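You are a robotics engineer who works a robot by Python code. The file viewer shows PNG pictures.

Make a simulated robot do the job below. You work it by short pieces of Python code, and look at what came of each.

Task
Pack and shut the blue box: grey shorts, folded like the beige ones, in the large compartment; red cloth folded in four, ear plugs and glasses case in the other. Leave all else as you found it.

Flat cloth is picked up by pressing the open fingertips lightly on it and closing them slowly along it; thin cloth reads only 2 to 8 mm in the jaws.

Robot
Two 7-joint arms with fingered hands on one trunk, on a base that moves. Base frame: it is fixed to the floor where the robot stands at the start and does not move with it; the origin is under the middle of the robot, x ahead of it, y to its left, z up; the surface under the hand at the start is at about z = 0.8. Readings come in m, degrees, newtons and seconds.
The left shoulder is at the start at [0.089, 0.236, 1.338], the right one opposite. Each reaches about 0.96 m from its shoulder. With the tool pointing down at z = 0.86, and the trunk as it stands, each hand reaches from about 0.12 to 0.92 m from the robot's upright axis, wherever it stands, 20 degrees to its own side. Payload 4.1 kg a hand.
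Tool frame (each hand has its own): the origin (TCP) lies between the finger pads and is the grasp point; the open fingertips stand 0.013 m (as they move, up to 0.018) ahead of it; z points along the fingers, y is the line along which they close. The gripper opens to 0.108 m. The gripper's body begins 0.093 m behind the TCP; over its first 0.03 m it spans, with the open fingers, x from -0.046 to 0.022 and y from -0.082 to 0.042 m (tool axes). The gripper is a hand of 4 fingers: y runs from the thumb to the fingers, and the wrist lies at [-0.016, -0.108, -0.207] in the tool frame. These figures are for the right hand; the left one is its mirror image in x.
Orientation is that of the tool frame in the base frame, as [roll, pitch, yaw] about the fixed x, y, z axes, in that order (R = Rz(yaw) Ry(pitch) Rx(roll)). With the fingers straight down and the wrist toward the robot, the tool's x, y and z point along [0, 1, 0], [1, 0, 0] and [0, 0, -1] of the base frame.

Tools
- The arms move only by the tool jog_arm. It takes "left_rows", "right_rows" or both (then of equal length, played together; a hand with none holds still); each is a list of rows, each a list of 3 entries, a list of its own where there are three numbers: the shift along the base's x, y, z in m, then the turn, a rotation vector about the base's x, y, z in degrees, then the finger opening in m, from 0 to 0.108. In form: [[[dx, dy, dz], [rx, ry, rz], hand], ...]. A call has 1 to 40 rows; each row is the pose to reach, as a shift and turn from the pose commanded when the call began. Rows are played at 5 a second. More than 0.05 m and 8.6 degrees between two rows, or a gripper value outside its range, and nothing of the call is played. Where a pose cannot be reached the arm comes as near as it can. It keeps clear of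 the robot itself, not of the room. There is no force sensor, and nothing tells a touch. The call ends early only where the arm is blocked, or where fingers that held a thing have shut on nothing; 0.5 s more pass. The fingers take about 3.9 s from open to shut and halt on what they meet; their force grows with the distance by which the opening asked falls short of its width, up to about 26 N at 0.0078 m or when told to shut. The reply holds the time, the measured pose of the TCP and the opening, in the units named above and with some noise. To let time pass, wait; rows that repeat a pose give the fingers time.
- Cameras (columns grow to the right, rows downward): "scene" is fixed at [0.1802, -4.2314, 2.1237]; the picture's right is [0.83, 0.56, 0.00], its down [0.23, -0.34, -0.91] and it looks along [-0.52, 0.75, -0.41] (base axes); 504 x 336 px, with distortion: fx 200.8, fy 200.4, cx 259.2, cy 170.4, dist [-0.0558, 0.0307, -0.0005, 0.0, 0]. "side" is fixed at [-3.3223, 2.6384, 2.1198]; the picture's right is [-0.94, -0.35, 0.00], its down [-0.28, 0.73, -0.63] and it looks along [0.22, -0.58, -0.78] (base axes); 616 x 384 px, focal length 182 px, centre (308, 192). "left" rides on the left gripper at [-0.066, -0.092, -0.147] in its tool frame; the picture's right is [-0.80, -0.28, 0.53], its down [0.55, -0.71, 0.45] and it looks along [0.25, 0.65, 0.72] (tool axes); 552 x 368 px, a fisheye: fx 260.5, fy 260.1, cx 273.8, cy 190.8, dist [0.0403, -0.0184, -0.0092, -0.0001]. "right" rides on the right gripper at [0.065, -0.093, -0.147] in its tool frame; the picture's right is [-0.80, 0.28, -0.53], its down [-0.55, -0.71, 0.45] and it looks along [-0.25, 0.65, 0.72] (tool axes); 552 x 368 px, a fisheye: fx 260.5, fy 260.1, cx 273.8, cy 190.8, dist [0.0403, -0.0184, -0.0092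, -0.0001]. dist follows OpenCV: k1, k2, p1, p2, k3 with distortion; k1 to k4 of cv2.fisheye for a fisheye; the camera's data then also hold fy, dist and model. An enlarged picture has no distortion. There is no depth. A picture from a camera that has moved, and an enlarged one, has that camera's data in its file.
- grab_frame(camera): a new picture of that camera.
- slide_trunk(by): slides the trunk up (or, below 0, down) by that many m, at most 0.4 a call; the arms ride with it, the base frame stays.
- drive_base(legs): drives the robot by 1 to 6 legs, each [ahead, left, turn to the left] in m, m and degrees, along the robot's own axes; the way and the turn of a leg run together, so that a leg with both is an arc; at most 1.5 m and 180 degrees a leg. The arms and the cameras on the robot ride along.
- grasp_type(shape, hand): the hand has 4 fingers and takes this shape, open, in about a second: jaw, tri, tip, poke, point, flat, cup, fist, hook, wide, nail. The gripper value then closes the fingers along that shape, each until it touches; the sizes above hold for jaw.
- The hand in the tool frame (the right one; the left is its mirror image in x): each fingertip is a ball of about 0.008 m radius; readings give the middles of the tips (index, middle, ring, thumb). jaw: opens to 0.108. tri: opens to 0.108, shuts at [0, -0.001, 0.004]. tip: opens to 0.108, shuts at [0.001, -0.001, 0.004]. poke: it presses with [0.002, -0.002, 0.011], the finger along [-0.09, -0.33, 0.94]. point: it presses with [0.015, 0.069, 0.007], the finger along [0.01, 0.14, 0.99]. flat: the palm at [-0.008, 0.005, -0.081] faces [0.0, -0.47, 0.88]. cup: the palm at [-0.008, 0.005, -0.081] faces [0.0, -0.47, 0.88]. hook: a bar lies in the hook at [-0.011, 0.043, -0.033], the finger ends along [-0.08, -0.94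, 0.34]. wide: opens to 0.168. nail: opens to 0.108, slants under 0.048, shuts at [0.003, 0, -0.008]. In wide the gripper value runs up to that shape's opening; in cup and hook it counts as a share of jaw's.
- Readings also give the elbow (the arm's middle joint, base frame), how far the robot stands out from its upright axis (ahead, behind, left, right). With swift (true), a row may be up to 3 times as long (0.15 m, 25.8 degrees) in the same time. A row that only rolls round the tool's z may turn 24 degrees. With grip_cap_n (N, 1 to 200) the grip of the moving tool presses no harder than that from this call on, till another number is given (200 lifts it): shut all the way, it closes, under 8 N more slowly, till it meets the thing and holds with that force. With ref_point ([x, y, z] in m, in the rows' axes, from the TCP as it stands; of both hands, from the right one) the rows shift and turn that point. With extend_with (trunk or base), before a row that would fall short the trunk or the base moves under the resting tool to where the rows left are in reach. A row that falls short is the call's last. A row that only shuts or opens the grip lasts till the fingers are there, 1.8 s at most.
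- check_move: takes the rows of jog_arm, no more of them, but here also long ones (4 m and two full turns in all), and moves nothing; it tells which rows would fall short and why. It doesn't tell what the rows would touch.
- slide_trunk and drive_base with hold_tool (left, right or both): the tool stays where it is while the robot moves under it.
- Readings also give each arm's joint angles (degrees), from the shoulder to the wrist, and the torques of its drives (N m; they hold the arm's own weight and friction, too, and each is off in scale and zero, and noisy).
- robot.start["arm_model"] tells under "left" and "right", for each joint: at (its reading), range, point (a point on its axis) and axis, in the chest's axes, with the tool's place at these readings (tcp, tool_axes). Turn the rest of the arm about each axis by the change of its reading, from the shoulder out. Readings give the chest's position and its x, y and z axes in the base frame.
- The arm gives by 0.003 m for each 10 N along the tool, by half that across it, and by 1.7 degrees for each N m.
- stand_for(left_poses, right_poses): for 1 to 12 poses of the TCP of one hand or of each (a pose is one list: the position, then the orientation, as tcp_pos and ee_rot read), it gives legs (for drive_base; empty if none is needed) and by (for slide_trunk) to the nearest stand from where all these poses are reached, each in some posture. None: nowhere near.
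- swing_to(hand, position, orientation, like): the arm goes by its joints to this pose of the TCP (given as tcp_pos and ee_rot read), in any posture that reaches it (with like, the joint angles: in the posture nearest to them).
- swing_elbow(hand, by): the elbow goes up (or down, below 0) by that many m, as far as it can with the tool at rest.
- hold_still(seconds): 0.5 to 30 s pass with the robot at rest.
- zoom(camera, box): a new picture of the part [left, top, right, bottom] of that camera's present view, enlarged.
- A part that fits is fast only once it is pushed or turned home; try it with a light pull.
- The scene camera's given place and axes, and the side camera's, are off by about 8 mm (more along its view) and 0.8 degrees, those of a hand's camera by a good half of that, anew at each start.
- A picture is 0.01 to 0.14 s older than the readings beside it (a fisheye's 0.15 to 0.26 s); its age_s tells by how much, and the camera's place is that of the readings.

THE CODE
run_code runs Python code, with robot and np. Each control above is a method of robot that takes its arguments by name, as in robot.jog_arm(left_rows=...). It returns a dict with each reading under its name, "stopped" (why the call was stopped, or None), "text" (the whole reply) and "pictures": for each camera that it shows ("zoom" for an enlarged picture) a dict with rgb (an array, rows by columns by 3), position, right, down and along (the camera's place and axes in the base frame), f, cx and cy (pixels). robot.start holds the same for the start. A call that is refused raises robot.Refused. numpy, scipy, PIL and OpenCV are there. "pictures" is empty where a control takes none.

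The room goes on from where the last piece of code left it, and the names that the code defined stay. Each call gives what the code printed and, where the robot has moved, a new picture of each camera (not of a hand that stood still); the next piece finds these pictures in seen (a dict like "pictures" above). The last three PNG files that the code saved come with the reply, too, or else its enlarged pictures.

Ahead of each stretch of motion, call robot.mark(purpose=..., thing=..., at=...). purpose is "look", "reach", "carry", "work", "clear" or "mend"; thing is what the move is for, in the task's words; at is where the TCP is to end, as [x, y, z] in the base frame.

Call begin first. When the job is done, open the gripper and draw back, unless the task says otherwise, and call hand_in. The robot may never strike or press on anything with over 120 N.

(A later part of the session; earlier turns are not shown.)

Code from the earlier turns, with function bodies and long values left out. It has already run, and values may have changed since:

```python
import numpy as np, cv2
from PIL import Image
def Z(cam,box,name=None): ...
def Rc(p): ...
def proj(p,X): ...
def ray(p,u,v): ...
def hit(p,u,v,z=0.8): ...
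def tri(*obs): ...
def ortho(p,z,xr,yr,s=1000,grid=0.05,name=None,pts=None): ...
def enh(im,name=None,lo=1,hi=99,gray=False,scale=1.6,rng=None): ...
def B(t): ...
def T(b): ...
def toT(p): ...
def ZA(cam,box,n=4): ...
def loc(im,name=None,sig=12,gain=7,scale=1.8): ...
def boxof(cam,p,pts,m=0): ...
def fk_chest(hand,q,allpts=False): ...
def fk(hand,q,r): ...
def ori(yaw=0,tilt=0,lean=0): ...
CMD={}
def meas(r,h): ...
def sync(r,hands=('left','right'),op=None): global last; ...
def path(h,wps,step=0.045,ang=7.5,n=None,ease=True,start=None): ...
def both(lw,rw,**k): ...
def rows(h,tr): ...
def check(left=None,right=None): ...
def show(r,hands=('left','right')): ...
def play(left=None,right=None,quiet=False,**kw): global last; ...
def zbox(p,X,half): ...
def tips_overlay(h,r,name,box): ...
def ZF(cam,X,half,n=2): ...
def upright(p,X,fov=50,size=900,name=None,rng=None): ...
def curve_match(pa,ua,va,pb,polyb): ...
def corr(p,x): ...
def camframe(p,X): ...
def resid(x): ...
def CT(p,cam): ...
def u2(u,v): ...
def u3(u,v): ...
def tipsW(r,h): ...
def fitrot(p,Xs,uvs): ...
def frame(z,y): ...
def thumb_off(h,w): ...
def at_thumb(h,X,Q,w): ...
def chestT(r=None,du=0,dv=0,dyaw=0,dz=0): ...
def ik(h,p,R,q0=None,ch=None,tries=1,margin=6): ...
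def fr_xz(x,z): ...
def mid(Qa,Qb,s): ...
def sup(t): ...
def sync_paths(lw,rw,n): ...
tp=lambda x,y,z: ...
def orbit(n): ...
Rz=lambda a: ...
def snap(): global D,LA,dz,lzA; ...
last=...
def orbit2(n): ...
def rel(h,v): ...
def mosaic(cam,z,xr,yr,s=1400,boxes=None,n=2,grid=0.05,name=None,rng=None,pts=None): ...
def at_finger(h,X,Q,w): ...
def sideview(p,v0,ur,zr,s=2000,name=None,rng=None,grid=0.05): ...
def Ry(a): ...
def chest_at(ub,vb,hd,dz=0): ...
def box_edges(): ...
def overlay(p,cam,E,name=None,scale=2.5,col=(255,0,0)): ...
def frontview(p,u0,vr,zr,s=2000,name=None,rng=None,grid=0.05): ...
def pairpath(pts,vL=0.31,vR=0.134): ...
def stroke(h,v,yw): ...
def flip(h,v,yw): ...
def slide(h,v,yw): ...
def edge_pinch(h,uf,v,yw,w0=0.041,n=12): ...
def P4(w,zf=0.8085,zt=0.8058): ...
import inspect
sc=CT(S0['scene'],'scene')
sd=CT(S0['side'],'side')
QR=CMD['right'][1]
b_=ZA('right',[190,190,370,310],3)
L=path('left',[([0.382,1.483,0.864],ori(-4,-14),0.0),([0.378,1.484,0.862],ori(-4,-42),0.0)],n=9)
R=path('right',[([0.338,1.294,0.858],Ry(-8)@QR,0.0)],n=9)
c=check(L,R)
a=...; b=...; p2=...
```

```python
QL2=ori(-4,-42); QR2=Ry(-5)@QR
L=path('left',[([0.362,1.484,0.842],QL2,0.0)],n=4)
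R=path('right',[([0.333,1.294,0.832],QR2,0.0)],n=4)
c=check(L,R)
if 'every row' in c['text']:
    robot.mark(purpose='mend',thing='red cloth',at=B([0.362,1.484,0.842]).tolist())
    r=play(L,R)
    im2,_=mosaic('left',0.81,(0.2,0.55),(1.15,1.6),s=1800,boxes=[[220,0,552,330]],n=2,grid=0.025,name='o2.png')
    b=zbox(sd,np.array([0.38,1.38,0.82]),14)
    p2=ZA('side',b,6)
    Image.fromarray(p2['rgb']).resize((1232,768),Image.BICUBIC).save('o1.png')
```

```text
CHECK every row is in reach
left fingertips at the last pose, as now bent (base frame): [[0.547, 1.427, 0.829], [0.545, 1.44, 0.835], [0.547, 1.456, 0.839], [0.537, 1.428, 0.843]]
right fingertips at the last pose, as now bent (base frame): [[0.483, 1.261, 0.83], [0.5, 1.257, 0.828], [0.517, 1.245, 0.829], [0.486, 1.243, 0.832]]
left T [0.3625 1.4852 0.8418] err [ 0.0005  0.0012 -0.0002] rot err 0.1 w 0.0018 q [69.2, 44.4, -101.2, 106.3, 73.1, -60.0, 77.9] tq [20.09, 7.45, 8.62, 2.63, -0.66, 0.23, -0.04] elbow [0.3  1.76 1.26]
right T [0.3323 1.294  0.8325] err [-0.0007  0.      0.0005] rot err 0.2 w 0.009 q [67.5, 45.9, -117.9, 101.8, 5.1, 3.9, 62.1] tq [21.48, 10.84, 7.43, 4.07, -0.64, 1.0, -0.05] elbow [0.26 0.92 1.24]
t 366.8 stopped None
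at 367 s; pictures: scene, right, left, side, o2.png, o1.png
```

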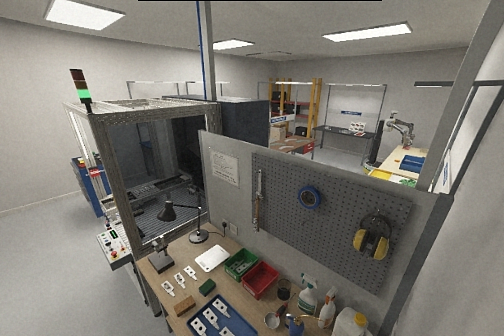

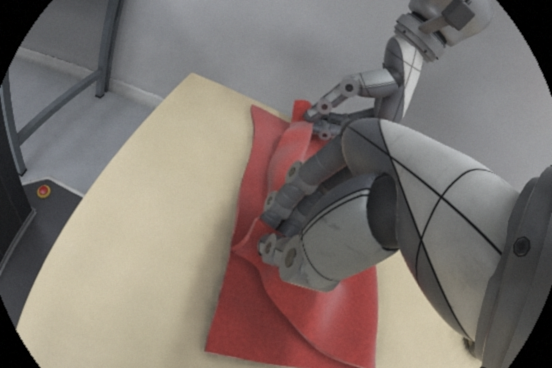

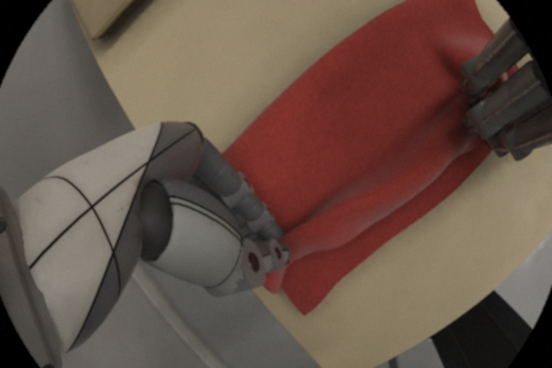

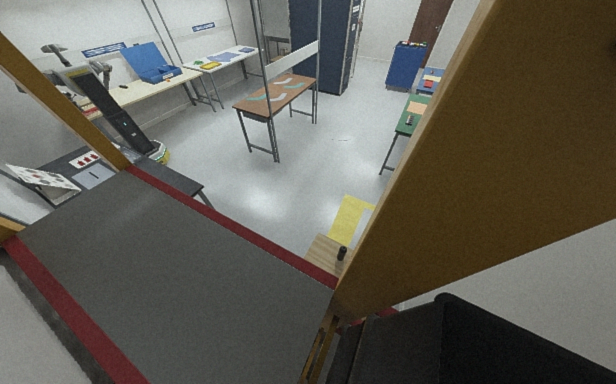

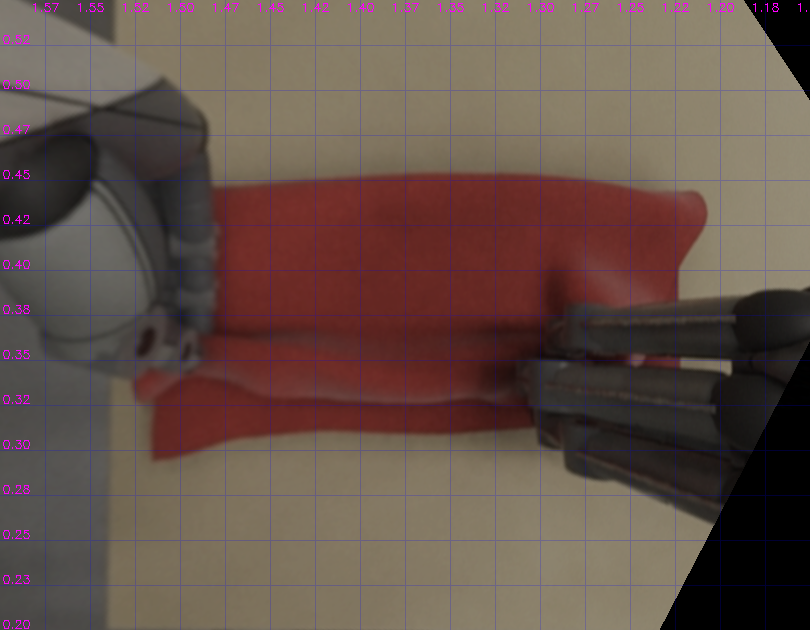

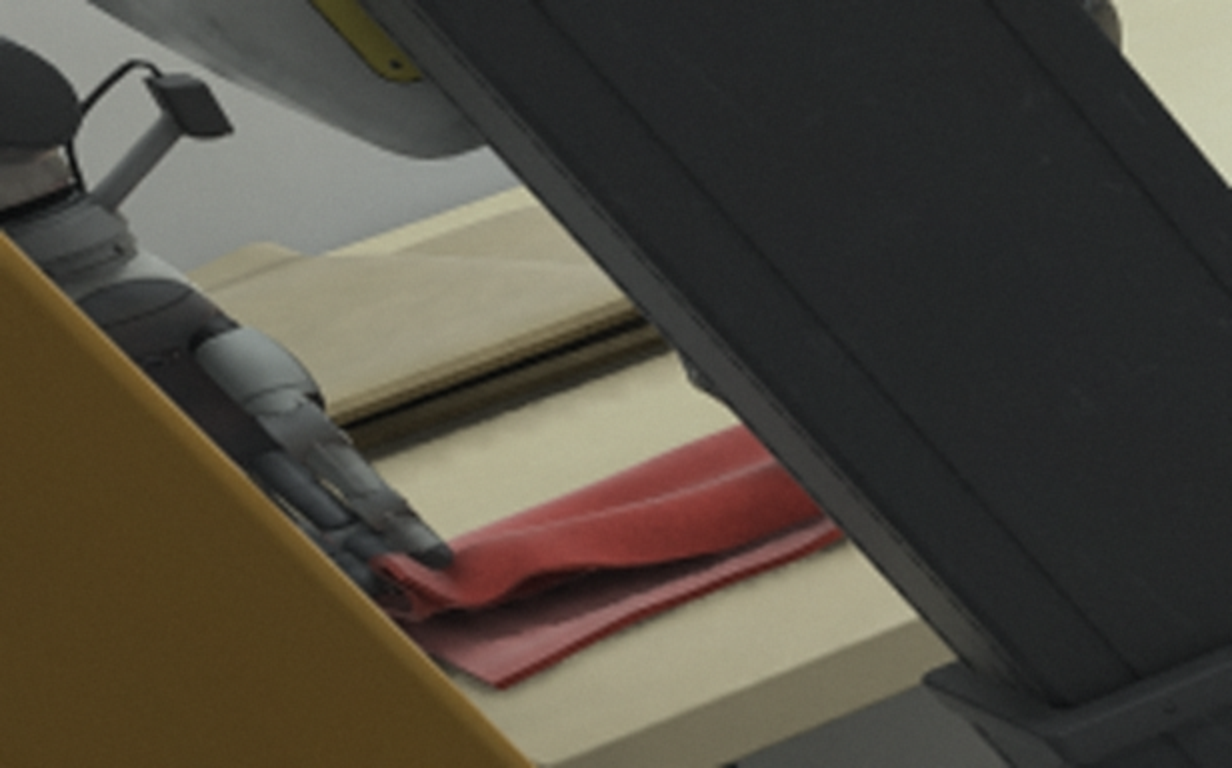

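```python
def fpos(h,w=None):
    p,Q,_=CMD[h]; w=last[h+'_gripper_width'] if w is None else w
    return p+Q@np.array([0,w/2+0.008,0.004])
FL=fpos('left'); FR=fpos('right'); print(FL,FR)
L=[];R=[]
for i in range(1,11):
    s=i/10
    wl=min(0.04,0.002+0.0055*i); wr=min(0.066,0.009+0.0057*i)
    L.append(at_finger('left',FL+[0.004*s,0,0.004*s],QL2,wl))
    R.append(at_finger('right',FR+[0,0,0.002*s],Ry(-5)@ori(82,8-14*s),wr))
L2=path('left',[(L[-1][0]+[0.008,0,0.04],QL2,0.04),([0.37,1.52,0.97],ori(-4,-15),0.04)],start=L[-1],n=8)
R2=path('right',[(R[-1][0]+[0,0,0.04],R[-1][1],0.066),([0.37,1.33,0.93],ori(88,5),0.066)],start=R[-1],n=8)
c=check(L+L2,R+R2)
if 'every row' in c['text']:
    robot.mark(purpose='clear',thing='red cloth',at=B([0.37,1.33,0.93]).tolist())
    r=play(L+L2,R+R2)
    im2,_=mosaic('left',0.808,(0.2,0.55),(1.15,1.6),s=1800,boxes=[[220,40,520,340]],n=2,grid=0.025,name='o2.png')
    im1,_=mosaic('right',0.808,(0.2,0.55),(1.15,1.6),s=1800,boxes=[[100,100,400,368]],n=2,grid=0.025,name='o1.png')
    b=zbox(sc,np.array([0.40,1.36,0.85]),14)
    p=ZA('scene',b,6)
    sideview(CT(p,'scene'),1.217,(0.2,0.65),(0.75,1.0),s=2000,name='o3.png',grid=0.025)
```

```text
[0.36592788 1.48372534 0.83307216] [0.33447353 1.30680916 0.82954967]
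CHECK every row is in reach
left fingertips at the last pose, as now bent (base frame): [[0.564, 1.46, 0.962], [0.56, 1.474, 0.965], [0.56, 1.491, 0.968], [0.549, 1.463, 0.97]]
right fingertips at the last pose, as now bent (base frame): [[0.523, 1.291, 0.927], [0.541, 1.29, 0.927], [0.558, 1.279, 0.93], [0.527, 1.274, 0.93]]
left T [0.3703 1.5214 0.9702] err [0.0003 0.0014 0.0002] rot err 0.2 w 0.0377 q [72.6, 62.9, -100.6, 134.5, 40.4, -66.9, 99.1] tq [17.7, 7.18, 8.5, 3.51, -1.06, 0.05, -0.15] elbow [0.25 1.85 1.33]
right T [0.3695 1.3305 0.9301] err [-0.0005  0.0005  0.0001] rot err 0.2 w 0.0674 q [85.2, 44.4, -123.2, 108.5, 7.8, 1.7, 64.1] tq [22.87, 10.22, 8.03, 2.32, -0.5, 0.55, -0.05] elbow [0.3  0.95 1.34]
t 371.1 stopped None
at 371 s; pictures: scene, right, left, side, o2.png, o1.png, o3.png
```

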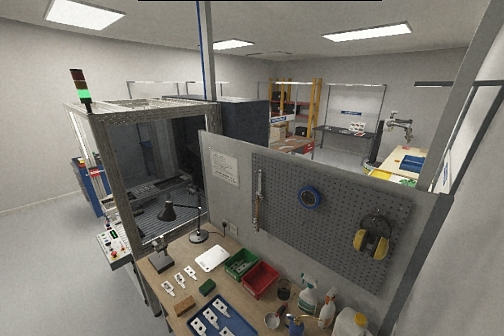

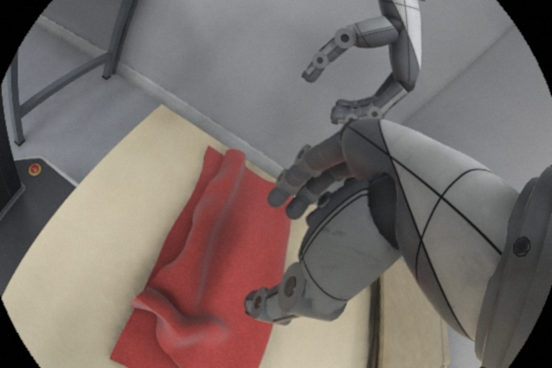

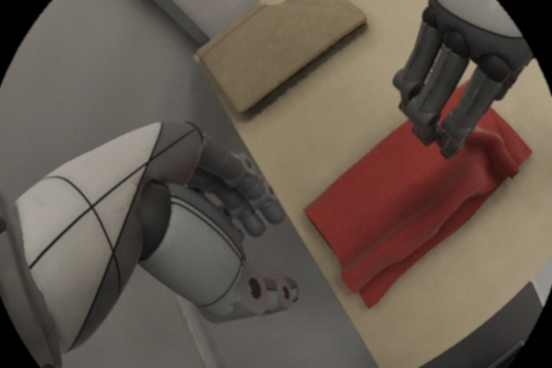

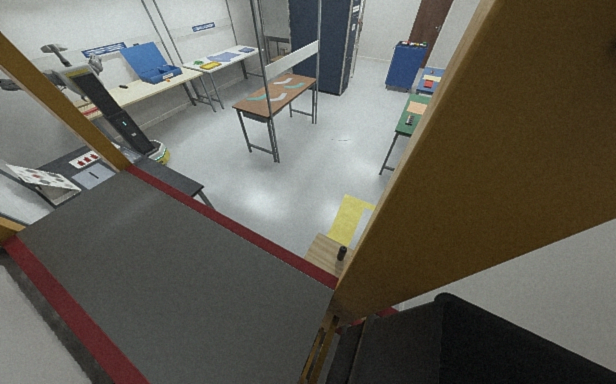

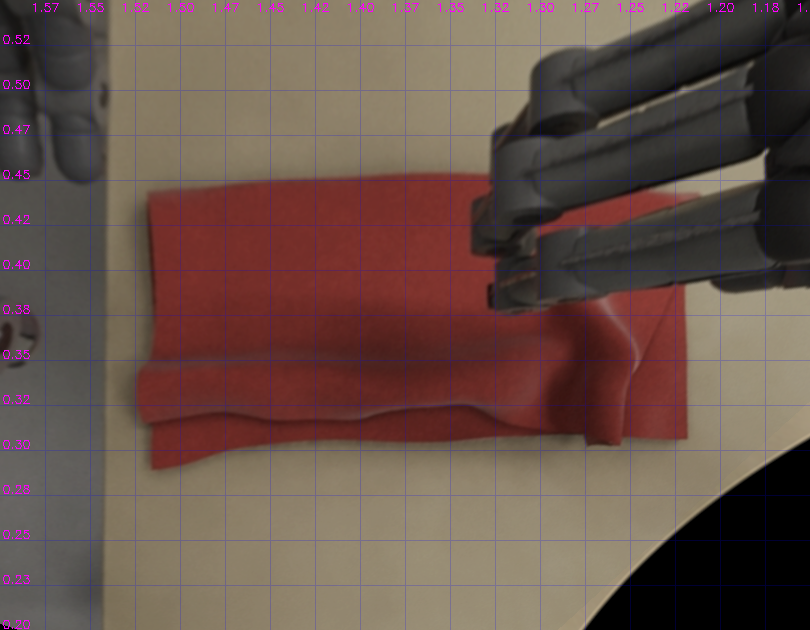

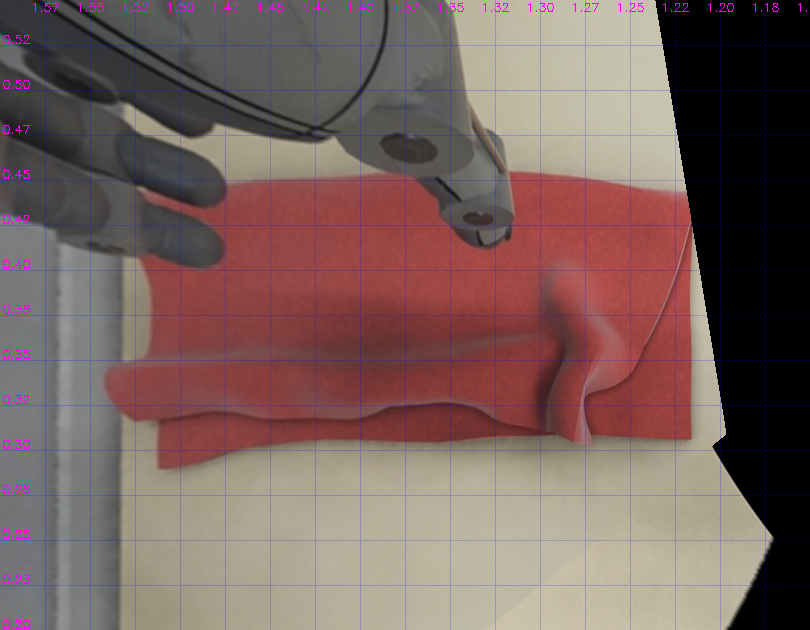

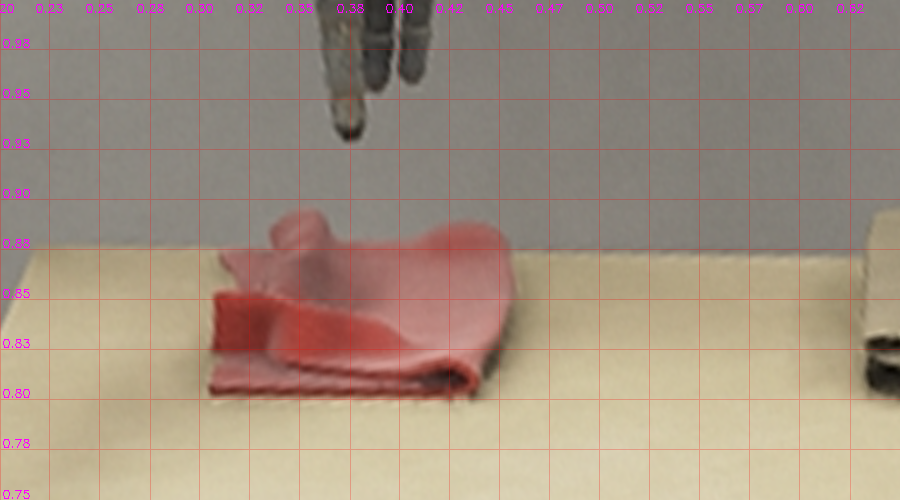

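```python
pr=CT(robot.grab_frame(camera='right')['pictures']['right'],'right')
for px in [(125,92),(160,107),(215,135),(250,158)]:
    print(px,hit(pr,px,0.0).round(2) if hasattr(hit(pr,px,0.0),'round') else hit(pr,px,0.0))
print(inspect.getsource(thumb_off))
def mid_pinch(h,u,v,yw,w0,zf=0.812,zt=0.807,n=6):
    d=np.array([np.cos(np.radians(yw)),np.sin(np.radians(yw)),0])
    def P(w):
        gap=max(w,0.010)+0.0155; tl=min(10,np.degrees(np.arcsin((zf-zt+0.001)/gap)))
        X=np.array([u,v,zf])+d*(gap/2)*np.cos(np.radians(tl))
        a=at_finger(h,X,ori(yw,tl),float(max(w,0.010))); a[2]=float(w); return a
    a=P(w0)
    rows_=path(h,[(a[0]+[0,0,0.05],a[1],w0),(a[0]+[0,0,0.012],a[1],w0)],n=n)
    rows_+=[[a[0]+[0,0,0.004],a[1],w0],a,a]
    for w in list(np.arange(w0-0.005,0.001,-0.005))+[0,0,0]: rows_.append(P(float(w)))
    return rows_
R=mid_pinch('right',0.374,1.366,90,0.08)
L=path('left',[([0.33,1.58,0.965],ori(-20,12),0.04)],n=8)
print(len(R)); 
for x in R[5::4]: print(x[0].round(4),x[2])
c=check(L+[L[-1]]*(len(R)-len(L)),R)
```

```text
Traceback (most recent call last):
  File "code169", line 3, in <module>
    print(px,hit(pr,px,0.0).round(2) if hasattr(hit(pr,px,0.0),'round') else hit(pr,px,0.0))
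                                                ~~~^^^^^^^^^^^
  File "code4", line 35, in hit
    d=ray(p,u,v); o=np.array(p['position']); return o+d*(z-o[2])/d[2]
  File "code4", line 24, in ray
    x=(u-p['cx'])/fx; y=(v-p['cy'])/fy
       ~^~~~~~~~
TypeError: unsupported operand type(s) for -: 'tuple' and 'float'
at 371 s; pictures: none, as the robot has not moved
```

```python
for px in [(125,92),(160,107),(215,135),(250,158)]:
    print(px,hit(pr,*px,0.0).round(2))
def mid_pinch(h,u,v,yw,w0,zf=0.812,zt=0.807,n=6):
    d=np.array([np.cos(np.radians(yw)),np.sin(np.radians(yw)),0])
    def P(w):
        gap=max(w,0.010)+0.0155; tl=min(10,np.degrees(np.arcsin((zf-zt+0.001)/gap)))
        X=np.array([u,v,zf])+d*(gap/2)*np.cos(np.radians(tl))
        a=at_finger(h,X,ori(yw,tl),float(max(w,0.010))); a[2]=float(w); return a
    a=P(w0)
    rows_=path(h,[(a[0]+[0,0,0.05],a[1],w0),(a[0]+[0,0,0.012],a[1],w0)],n=n)
    rows_+=[[a[0]+[0,0,0.004],a[1],w0],a,a]
    for w in list(np.arange(w0-0.005,0.001,-0.005))+[0,0,0]: rows_.append(P(float(w)))
    return rows_
R=mid_pinch('right',0.374,1.366,90,0.08)
L=path('left',[([0.33,1.58,0.965],ori(-20,12),0.04)],n=8)
print(len(R)); 
for x in R[5::4]: print(x[0].round(4),x[2])
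c=check(L+[L[-1]]*(len(R)-len(L)),R)
```

```text
(125, 92) [-0.37  2.39  0.  ]
(160, 107) [-0.13  2.45  0.  ]
(215, 135) [0.25 2.5  0.  ]
(250, 158) [0.52 2.5  0.  ]
27
[0.374  1.3655 0.825 ] 0.08
[0.374  1.3655 0.813 ] 0.075
[0.374  1.3654 0.813 ] 0.05499999999999998
[0.374  1.3653 0.8129] 0.03499999999999996
[0.374  1.3651 0.8132] 0.014999999999999944
[0.374  1.3651 0.8137] 0.0
CHECK every row is in reach
left fingertips at the last pose, as now bent (base frame): [[0.541, 1.508, 0.967], [0.55, 1.524, 0.967], [0.557, 1.541, 0.971], [0.497, 1.543, 0.956]]
right fingertips at the last pose, as now bent (base frame): [[0.534, 1.351, 0.817], [0.552, 1.349, 0.817], [0.57, 1.347, 0.82], [0.537, 1.27, 0.804]]
at 371 s; pictures: scene, side
```

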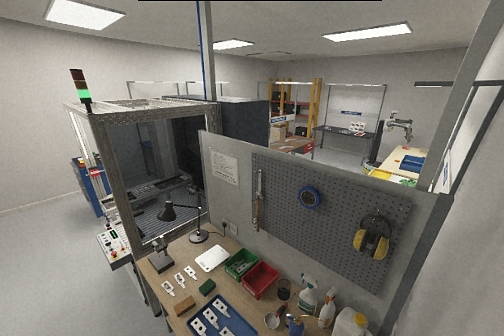

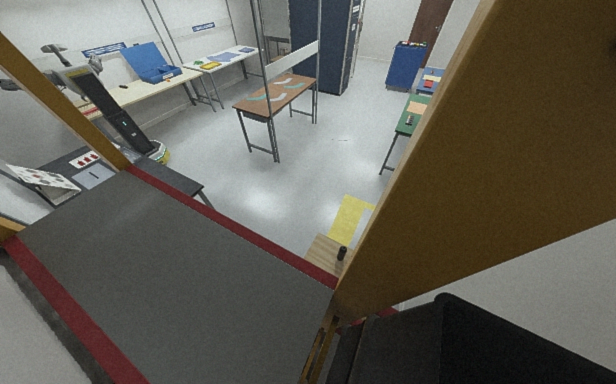

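```python
robot.mark(purpose='reach',thing='red cloth',at=B(R[8][0]).tolist())
Rrest=R[9:]
r=play(L,R[:9])
print(np.array([T(x) for x in tipsW(r,'right')]).round(4))
im2,_=mosaic('left',0.808,(0.2,0.55),(1.15,1.6),s=1800,boxes=[[250,40,552,340]],n=2,grid=0.025,name='o2.png')
b=zbox(sc,np.array([0.40,1.36,0.85]),14)
p=ZA('scene',b,6)
sideview(CT(p,'scene'),1.217,(0.2,0.65),(0.75,1.0),s=2000,name='o3.png',grid=0.025)
```

```text
left T [0.3307 1.581  0.9648] err [ 0.0007  0.001  -0.0002] rot err 0.2 w 0.038 q [48.7, 79.4, -101.9, 138.1, -19.3, -52.4, 102.4] tq [11.95, 10.37, 6.09, 5.87, -1.02, -0.21, -0.04] elbow [0.12 1.94 1.29]
right T [0.3743 1.3668 0.8175] err [0.0003 0.0013 0.0045] rot err 0.8 w 0.0692 q [74.7, 31.7, -122.4, 91.8, 8.6, 2.9, 59.4] tq [19.86, 7.82, 5.26, 0.99, -0.36, 0.42, -0.09] elbow [0.31 1.01 1.25]
t 374.0 stopped None
[[0.3653 1.4083 0.8144]
 [0.3849 1.4093 0.8151]
 [0.4016 1.4051 0.8178]
 [0.379  1.3219 0.8139]]
at 374 s; pictures: scene, right, left, side, o2.png, o3.png
```

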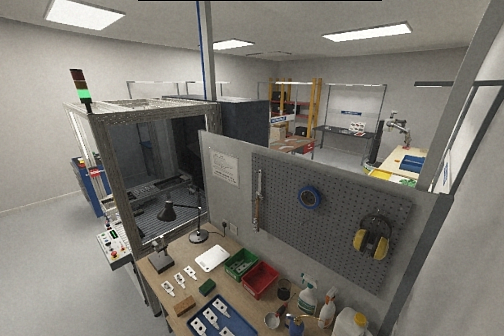

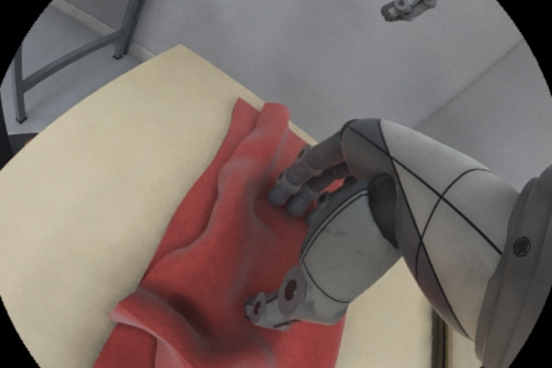

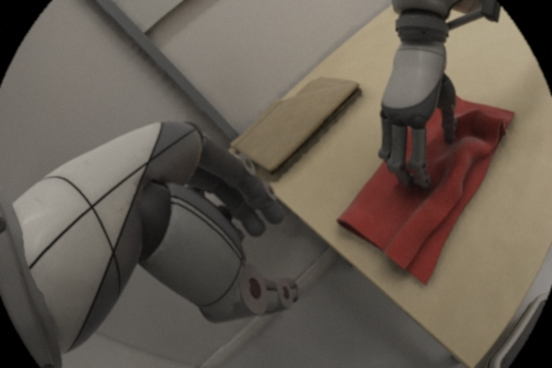

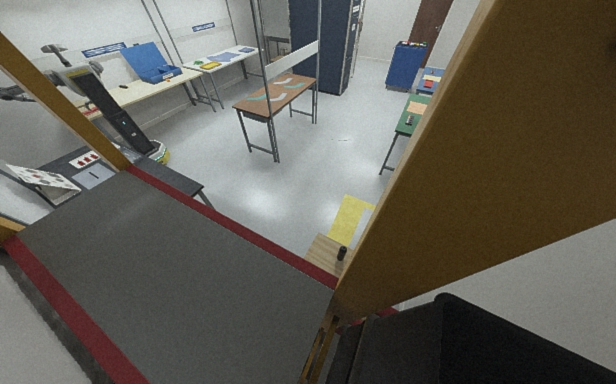

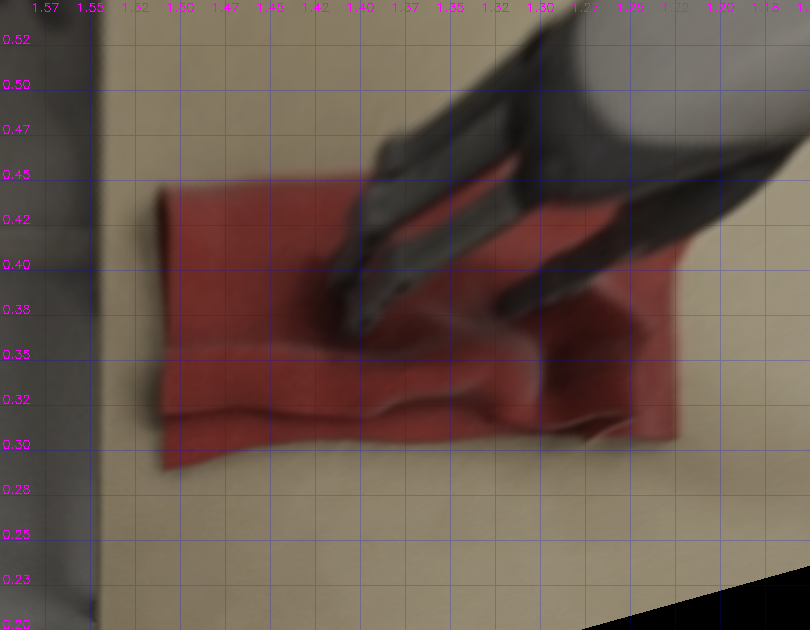

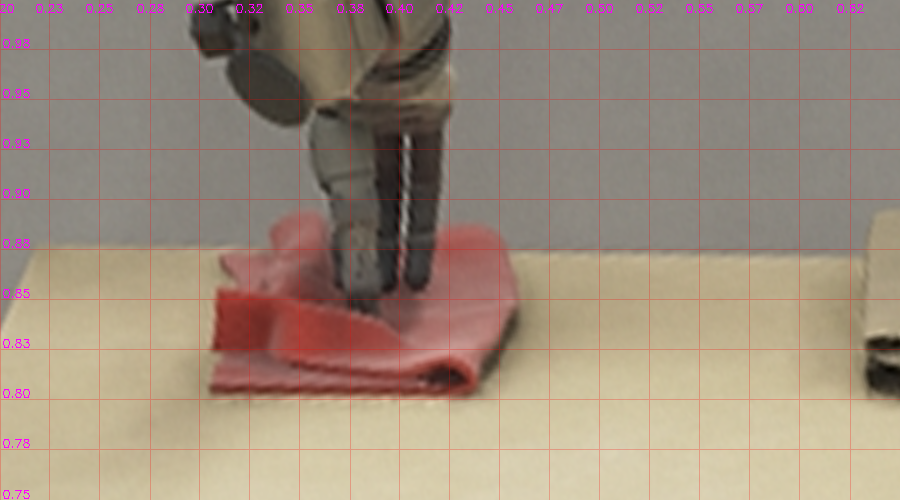

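```python
Rr=[[x[0]+[0,0,0.001],x[1],x[2]] for x in Rrest[1:]]
robot.mark(purpose='work',thing='red cloth',at=B(Rr[-1][0]).tolist())
r=play(None,Rr)
print(np.array([T(x) for x in tipsW(r,'right')]).round(4))
im2,_=mosaic('left',0.808,(0.2,0.55),(1.15,1.6),s=1800,boxes=[[250,40,552,340]],n=2,grid=0.025,name='o2.png')
a=ZA('right',[130,130,400,310],3); Image.fromarray(a['rgb']).resize((1104,736),Image.BICUBIC).save('o1.png')
b=zbox(sd,np.array([0.38,1.38,0.82]),14)
p2=ZA('side',b,6)
Image.fromarray(p2['rgb']).resize((1232,768),Image.BICUBIC).save('o3.png')
```

```text
right T [0.3736 1.3668 0.817 ] err [-0.0004  0.0018  0.0023] rot err 0.3 w 0.0173 q [67.0, 35.4, -114.8, 90.7, 6.1, 6.7, 54.3] tq [20.84, 8.92, 6.34, 2.99, -0.45, 0.45, 0.02] elbow [0.29 0.98 1.21]
t 378.1 stopped None
[[0.3649 1.3837 0.8167]
 [0.3831 1.3846 0.8162]
 [0.4017 1.381  0.8187]
 [0.3714 1.3628 0.8168]]
at 378 s; pictures: scene, right, side, o2.png, o1.png, o3.png
```

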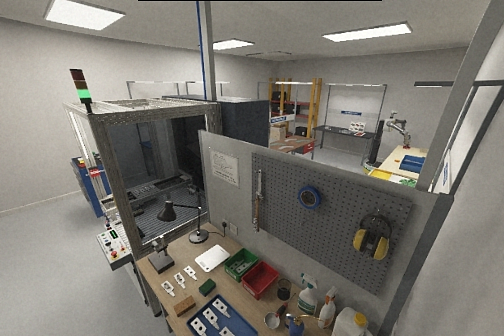

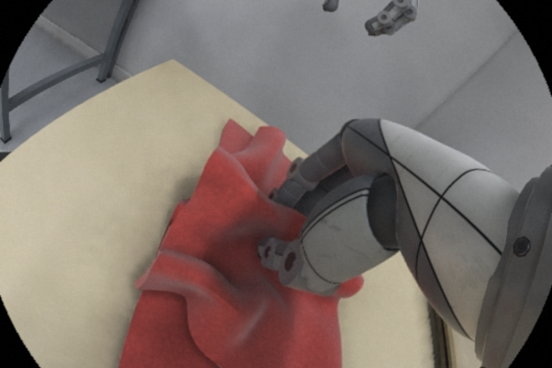

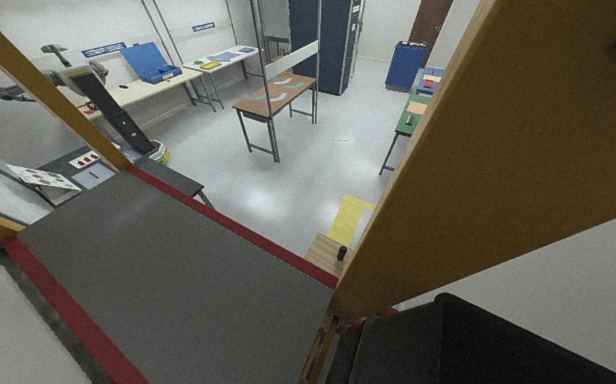

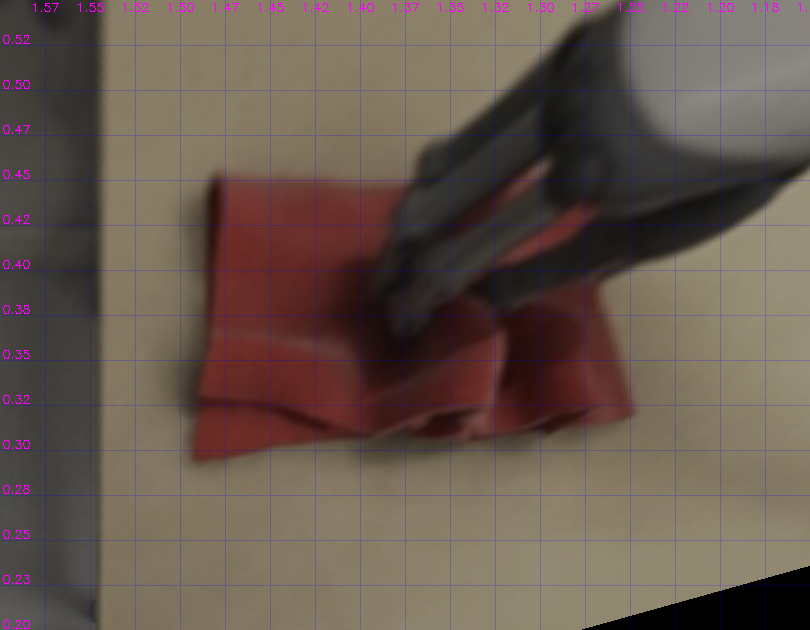

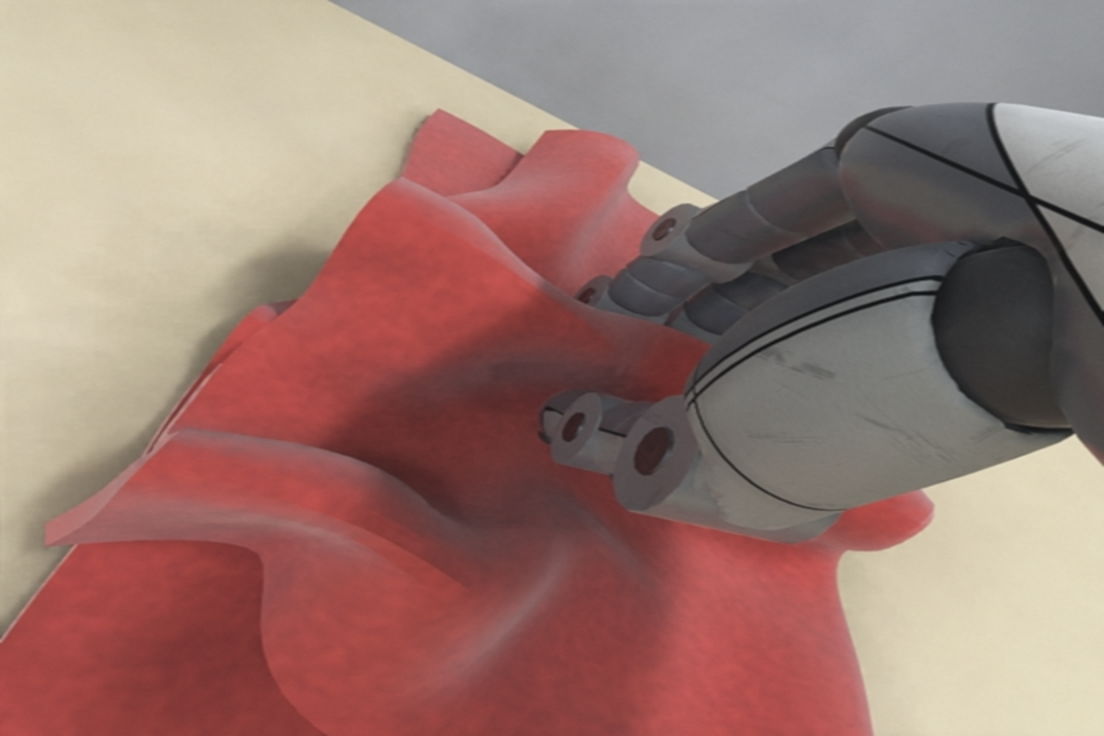

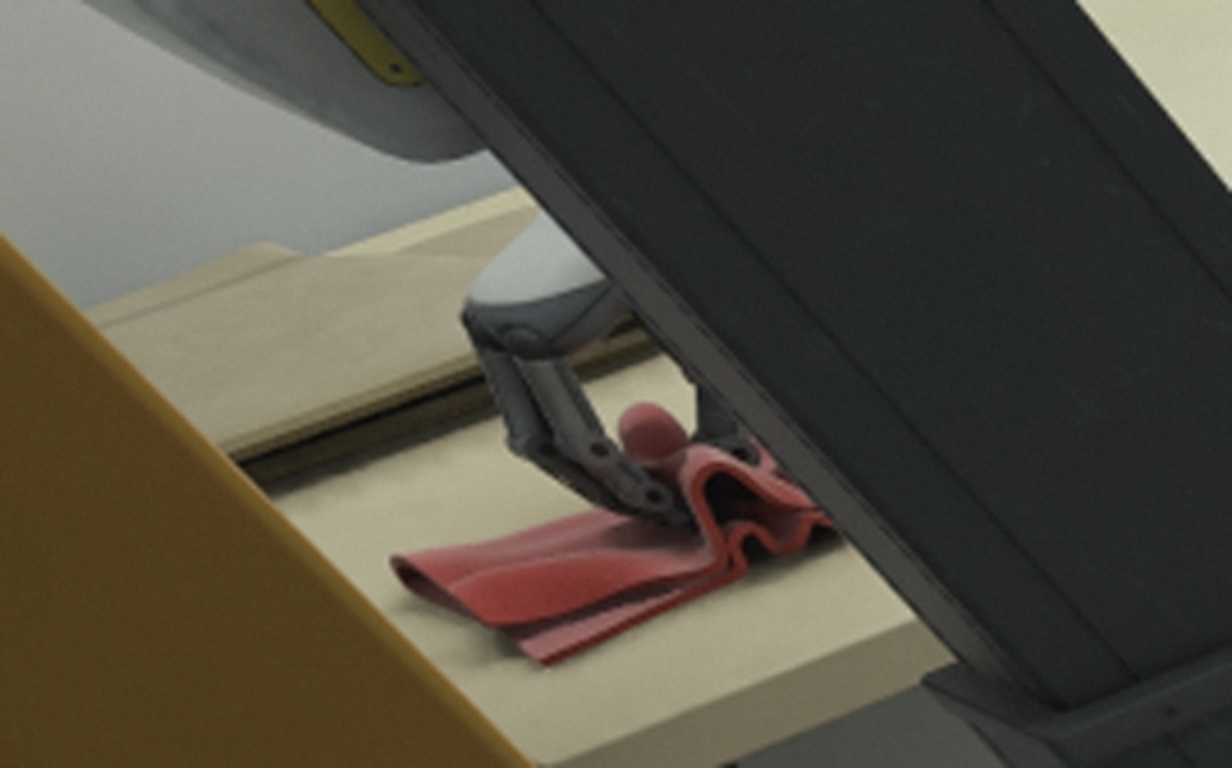

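```python
p0=CMD['right'][0]
R=path('right',[(p0+[0,0.002,0.04],ori(90,5),0.0),([0.374,1.368,1.0],ori(90,0),0.0)],step=0.025)
c=check(None,R)
robot.mark(purpose='work',thing='red cloth',at=B([0.374,1.368,1.0]).tolist())
r=play(None,R)
a=ZA('left',[340,0,552,200],3); Image.fromarray(np.clip(a['f32']*1.3,0,255).astype(np.uint8)).resize((1104,736),Image.BICUBIC).save('o1.png')
b=zbox(sc,np.array([0.38,1.36,0.92]),16)
p=ZA('scene',b,6)
sideview(CT(p,'scene'),1.36,(0.2,0.6),(0.76,1.1),s=2000,name='o2.png',grid=0.025)
b=zbox(sd,np.array([0.38,1.38,0.9]),16)
p2=ZA('side',b,6)
Image.fromarray(p2['rgb']).resize((1232,768),Image.BICUBIC).save('o3.png')
```

```text
CHECK every row is in reach
right fingertips at the last pose, as now bent (base frame): [[0.531, 1.33, 0.997], [0.55, 1.33, 0.996], [0.567, 1.324, 0.999], [0.535, 1.309, 1.001]]
right T [0.3737 1.3699 1.0005] err [-0.0003  0.0019  0.0005] rot err 0.3 w 0.0131 q [102.1, 38.5, -129.5, 111.6, 15.4, 3.3, 69.9] tq [24.63, 9.0, 7.35, -0.6, -0.16, 0.77, -0.06] elbow [0.31 1.02 1.44]
t 380.2 stopped None
at 381 s; pictures: scene, right, side, o1.png, o2.png, o3.png
```

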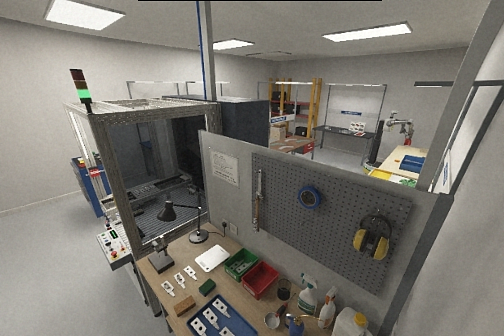

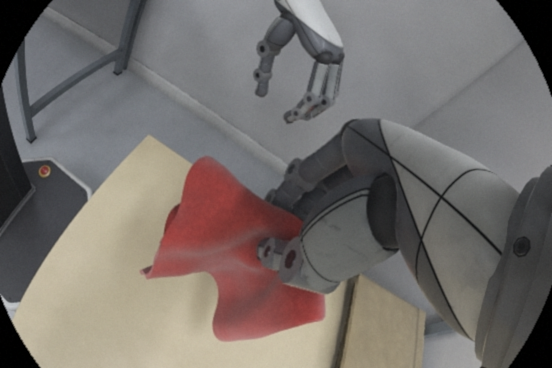

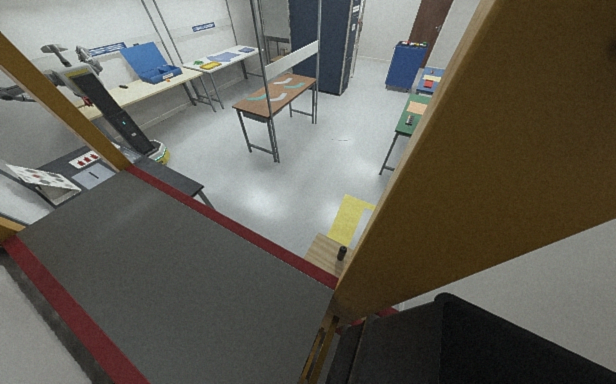

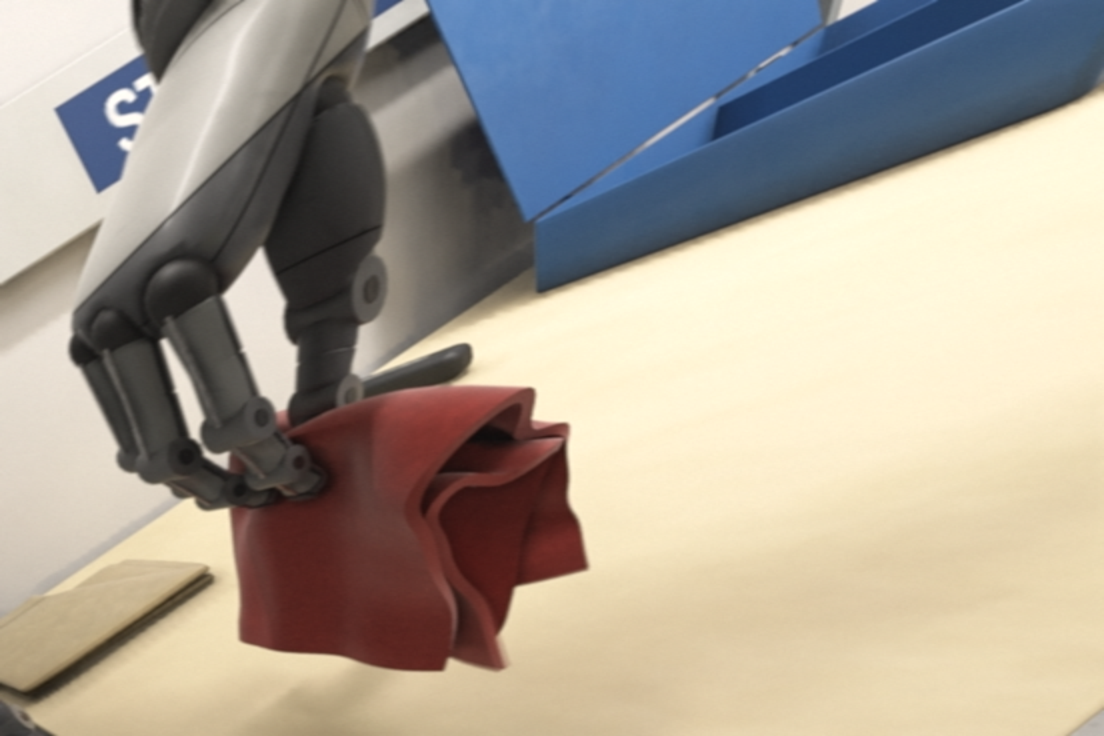

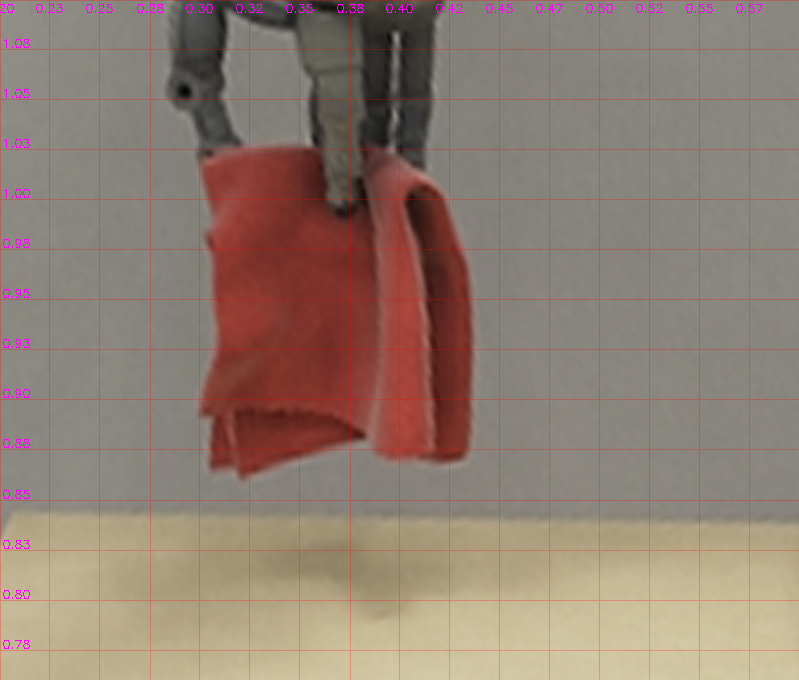

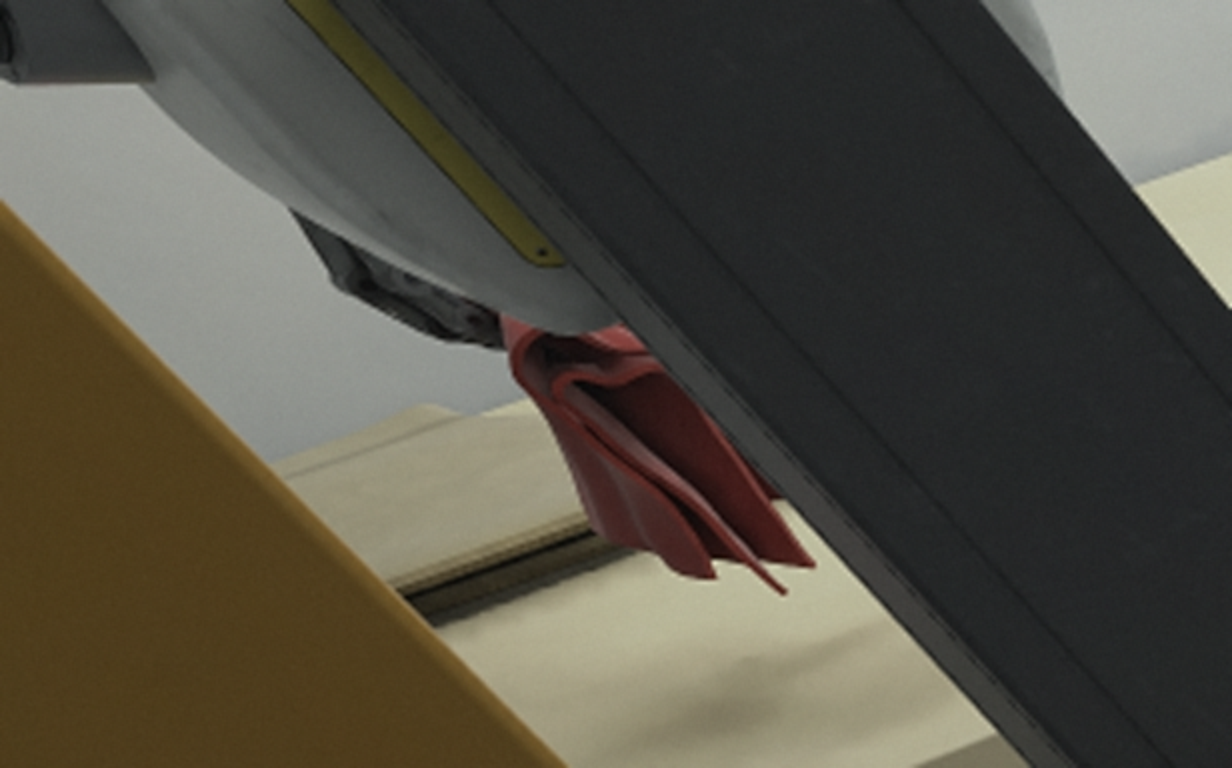

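```python
R=path('right',[([0.42,1.26,1.07],ori(55,5),0.0),([0.52,1.04,1.105],ori(0,12),0.0)],step=0.035,ang=6.5)
L=path('left',[([0.33,1.60,1.0],ori(-20,12),0.04)],n=6)
print(len(R)); c=check(L+[L[-1]]*(len(R)-len(L)),R)
ch=chest_at(-0.006,0.218,0,0)
```

```text
14
CHECK every row is in reach
left fingertips at the last pose, as now bent (base frame): [[0.544, 1.528, 1.002], [0.552, 1.544, 1.002], [0.559, 1.56, 1.006], [0.5, 1.563, 0.991]]
right fingertips at the last pose, as now bent (base frame): [[0.659, 0.978, 1.105], [0.659, 0.958, 1.104], [0.65, 0.941, 1.108], [0.638, 0.972, 1.104]]
at 381 s; pictures: scene, side
```

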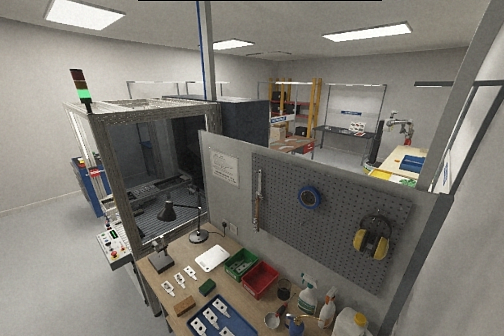

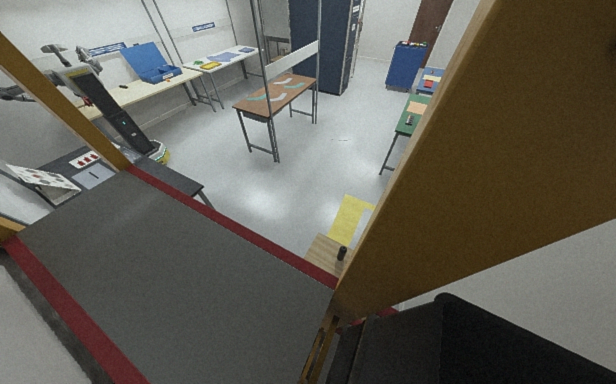

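```python
poses=[('right',[0.78,-0.112,0.95],ori(0,25)),('right',[0.635,-0.112,0.835],ori(0,25)),('right',[0.35,0.16,0.815],ori(25,0)),('right',[0.35,0.16,0.815],ori(65,0)),('right',[0.505,-0.11,0.825],ori(0,0)),('right',[0.505,-0.11,0.825],ori(90,0)),
('left',[0.79,0.72,0.825],ori(-85,0)),('left',[0.59,-0.11,0.83],ori(0,10)),('left',[0.59,-0.11,0.95],ori(0,10)),('left',[0.59,-0.11,0.83],ori(-20,0)),
('right',[0.906,0.083,1.28],ori(0,60)),('right',[0.906,0.083,1.28],ori(0,30)),('right',[0.44,0.083,0.92],ori(0,70))]
for st in [(-0.006,0.218),(-0.006,0.15)]:
    ch=chest_at(*st,0,0); print(st)
    for h,p,Q in poses: print(' ',h,p,ik(h,p,Q,ch=ch,tries=3))
```

```text
(-0.006, 0.218)
  right [0.78, -0.112, 0.95] (array([ 42.,  53., -64.,  82.,  -4., -34.,  87.]), np.float64(0.0), np.float64(0.0), array([ 0.3 , -0.28,  1.17]))
  right [0.635, -0.112, 0.835] (array([ 23.,  55., -63.,  90., -32., -37., 106.]), np.float64(0.0), np.float64(0.0), array([ 0.2 , -0.31,  1.11]))
  right [0.35, 0.16, 0.815] (array([  5.,  32., -69., 125., -13., -72.,  52.]), np.float64(0.0), np.float64(0.0), array([ 0.1 , -0.2 ,  0.99]))
  right [0.35, 0.16, 0.815] (array([ 30.,  47., -87., 126.,  10., -46.,  36.]), np.float64(0.0), np.float64(0.0), array([ 0.24, -0.27,  1.09]))
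  right [0.505, -0.11, 0.825] (array([ 19.,  64., -64., 114.,   6., -51.,  80.]), np.float64(0.0), np.float64(0.0), array([ 0.17, -0.35,  1.15]))
  right [0.505, -0.11, 0.825] (array([ 44.,  65., -83.,  77., -45.,  45.,  76.]), np.float64(0.0), np.float64(0.0), array([ 0.27, -0.33,  1.22]))
  left [0.79, 0.72, 0.825] (array([  56.,   38.,  -33.,   21.,   91.,  -73., -105.]), np.float64(0.084), np.float64(12.0), array([0.4 , 0.62, 1.2 ]))
  left [0.59, -0.11, 0.83] (array([  69.,  -17., -106.,   50.,   27.,  -64.,  114.]), np.float64(0.032), np.float64(3.9), array([0.36, 0.25, 1.16]))
  left [0.59, -0.11, 0.95] (array([  85.,  -17., -102.,   57.,   42.,  -73.,  112.]), np.float64(0.002), np.float64(0.3), array([0.38, 0.23, 1.24]))
  left [0.59, -0.11, 0.83] (array([  72.,  -17., -106.,   45.,   41.,  -48.,   90.]), np.float64(0.013), np.float64(1.4), array([0.37, 0.25, 1.17]))
  right [0.906, 0.083, 1.28] (array([ 68.,  37., -63.,  72., -26., -46., 100.]), np.float64(0.0), np.float64(0.0), array([ 0.43, -0.16,  1.25]))
  right [0.906, 0.083, 1.28] (array([ 87.,  41., -80.,  74.,  32., -50.,  77.]), np.float64(0.0), np.float64(0.0), array([ 0.44, -0.14,  1.37]))
  right [0.44, 0.083, 0.92] (array([  2.,  38., -69., 121.,  85.,  74., -81.]), np.float64(0.0), np.float64(0.0), array([ 0.08, -0.23,  1.  ]))
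(-0.006, 0.15)
  right [0.78, -0.112, 0.95] (array([ 44.,  48., -66.,  84.,  -4., -42.,  87.]), np.float64(0.0), np.float64(0.0), array([ 0.32, -0.32,  1.15]))
  right [0.635, -0.112, 0.835] (array([ 28.,  50., -71.,  93., -29., -46., 105.]), np.float64(0.0), np.float64(0.0), array([ 0.24, -0.35,  1.1 ]))
  right [0.35, 0.16, 0.815] (array([ 13.,  25., -77., 120., -14., -78.,  60.]), np.float64(0.0), np.float64(0.0), array([ 0.16, -0.22,  0.98]))
  right [0.35, 0.16, 0.815] (array([ 30.,  36., -86., 122.,  11., -54.,  36.]), np.float64(0.0), np.float64(0.0), array([ 0.26, -0.28,  1.05]))
  right [0.505, -0.11, 0.825] (array([ 23.,  57., -68., 116.,   4., -61.,  82.]), np.float64(0.0), np.float64(0.0), array([ 0.2 , -0.39,  1.12]))
  right [0.505, -0.11, 0.825] (array([ 49.,  62., -90.,  82., -47.,  38.,  83.]), np.float64(0.0), np.float64(0.0), array([ 0.3 , -0.38,  1.22]))
  left [0.79, 0.72, 0.825] (array([  55.,   42.,  -32.,   21.,   91.,  -73., -109.]), np.float64(0.105), np.float64(14.8), array([0.39, 0.57, 1.2 ]))
  left [0.59, -0.11, 0.83] (array([ 59., -14., -93.,  51.,  12., -70., 104.]), np.float64(0.0), np.float64(0.0), array([0.35, 0.22, 1.11]))
  left [0.59, -0.11, 0.95] (array([ 75.,  -6., -93.,  73.,  27., -83., 108.]), np.float64(0.0), np.float64(0.0), array([0.41, 0.24, 1.2 ]))
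  left [0.59, -0.11, 0.83] (array([ 62.,  -8., -90.,  57.,  25., -57.,  82.]), np.float64(0.0), np.float64(0.0), array([0.38, 0.25, 1.13]))
  right [0.906, 0.083, 1.28] (array([ 71.,  30., -65.,  68., -25., -50.,  99.]), np.float64(0.0), np.float64(0.0), array([ 0.44, -0.17,  1.25]))
  right [0.906, 0.083, 1.28] (array([ 93.,  35., -87.,  70.,  34., -51.,  83.]), np.float64(0.0), np.float64(0.0), array([ 0.46, -0.16,  1.39]))
  right [0.44, 0.083, 0.92] (array([  6.,  29., -74., 118.,  86.,  77., -87.]), np.float64(0.0), np.float64(0.0), array([ 0.11, -0.25,  0.98]))
at 381 s; pictures: none, as the robot has not moved
```

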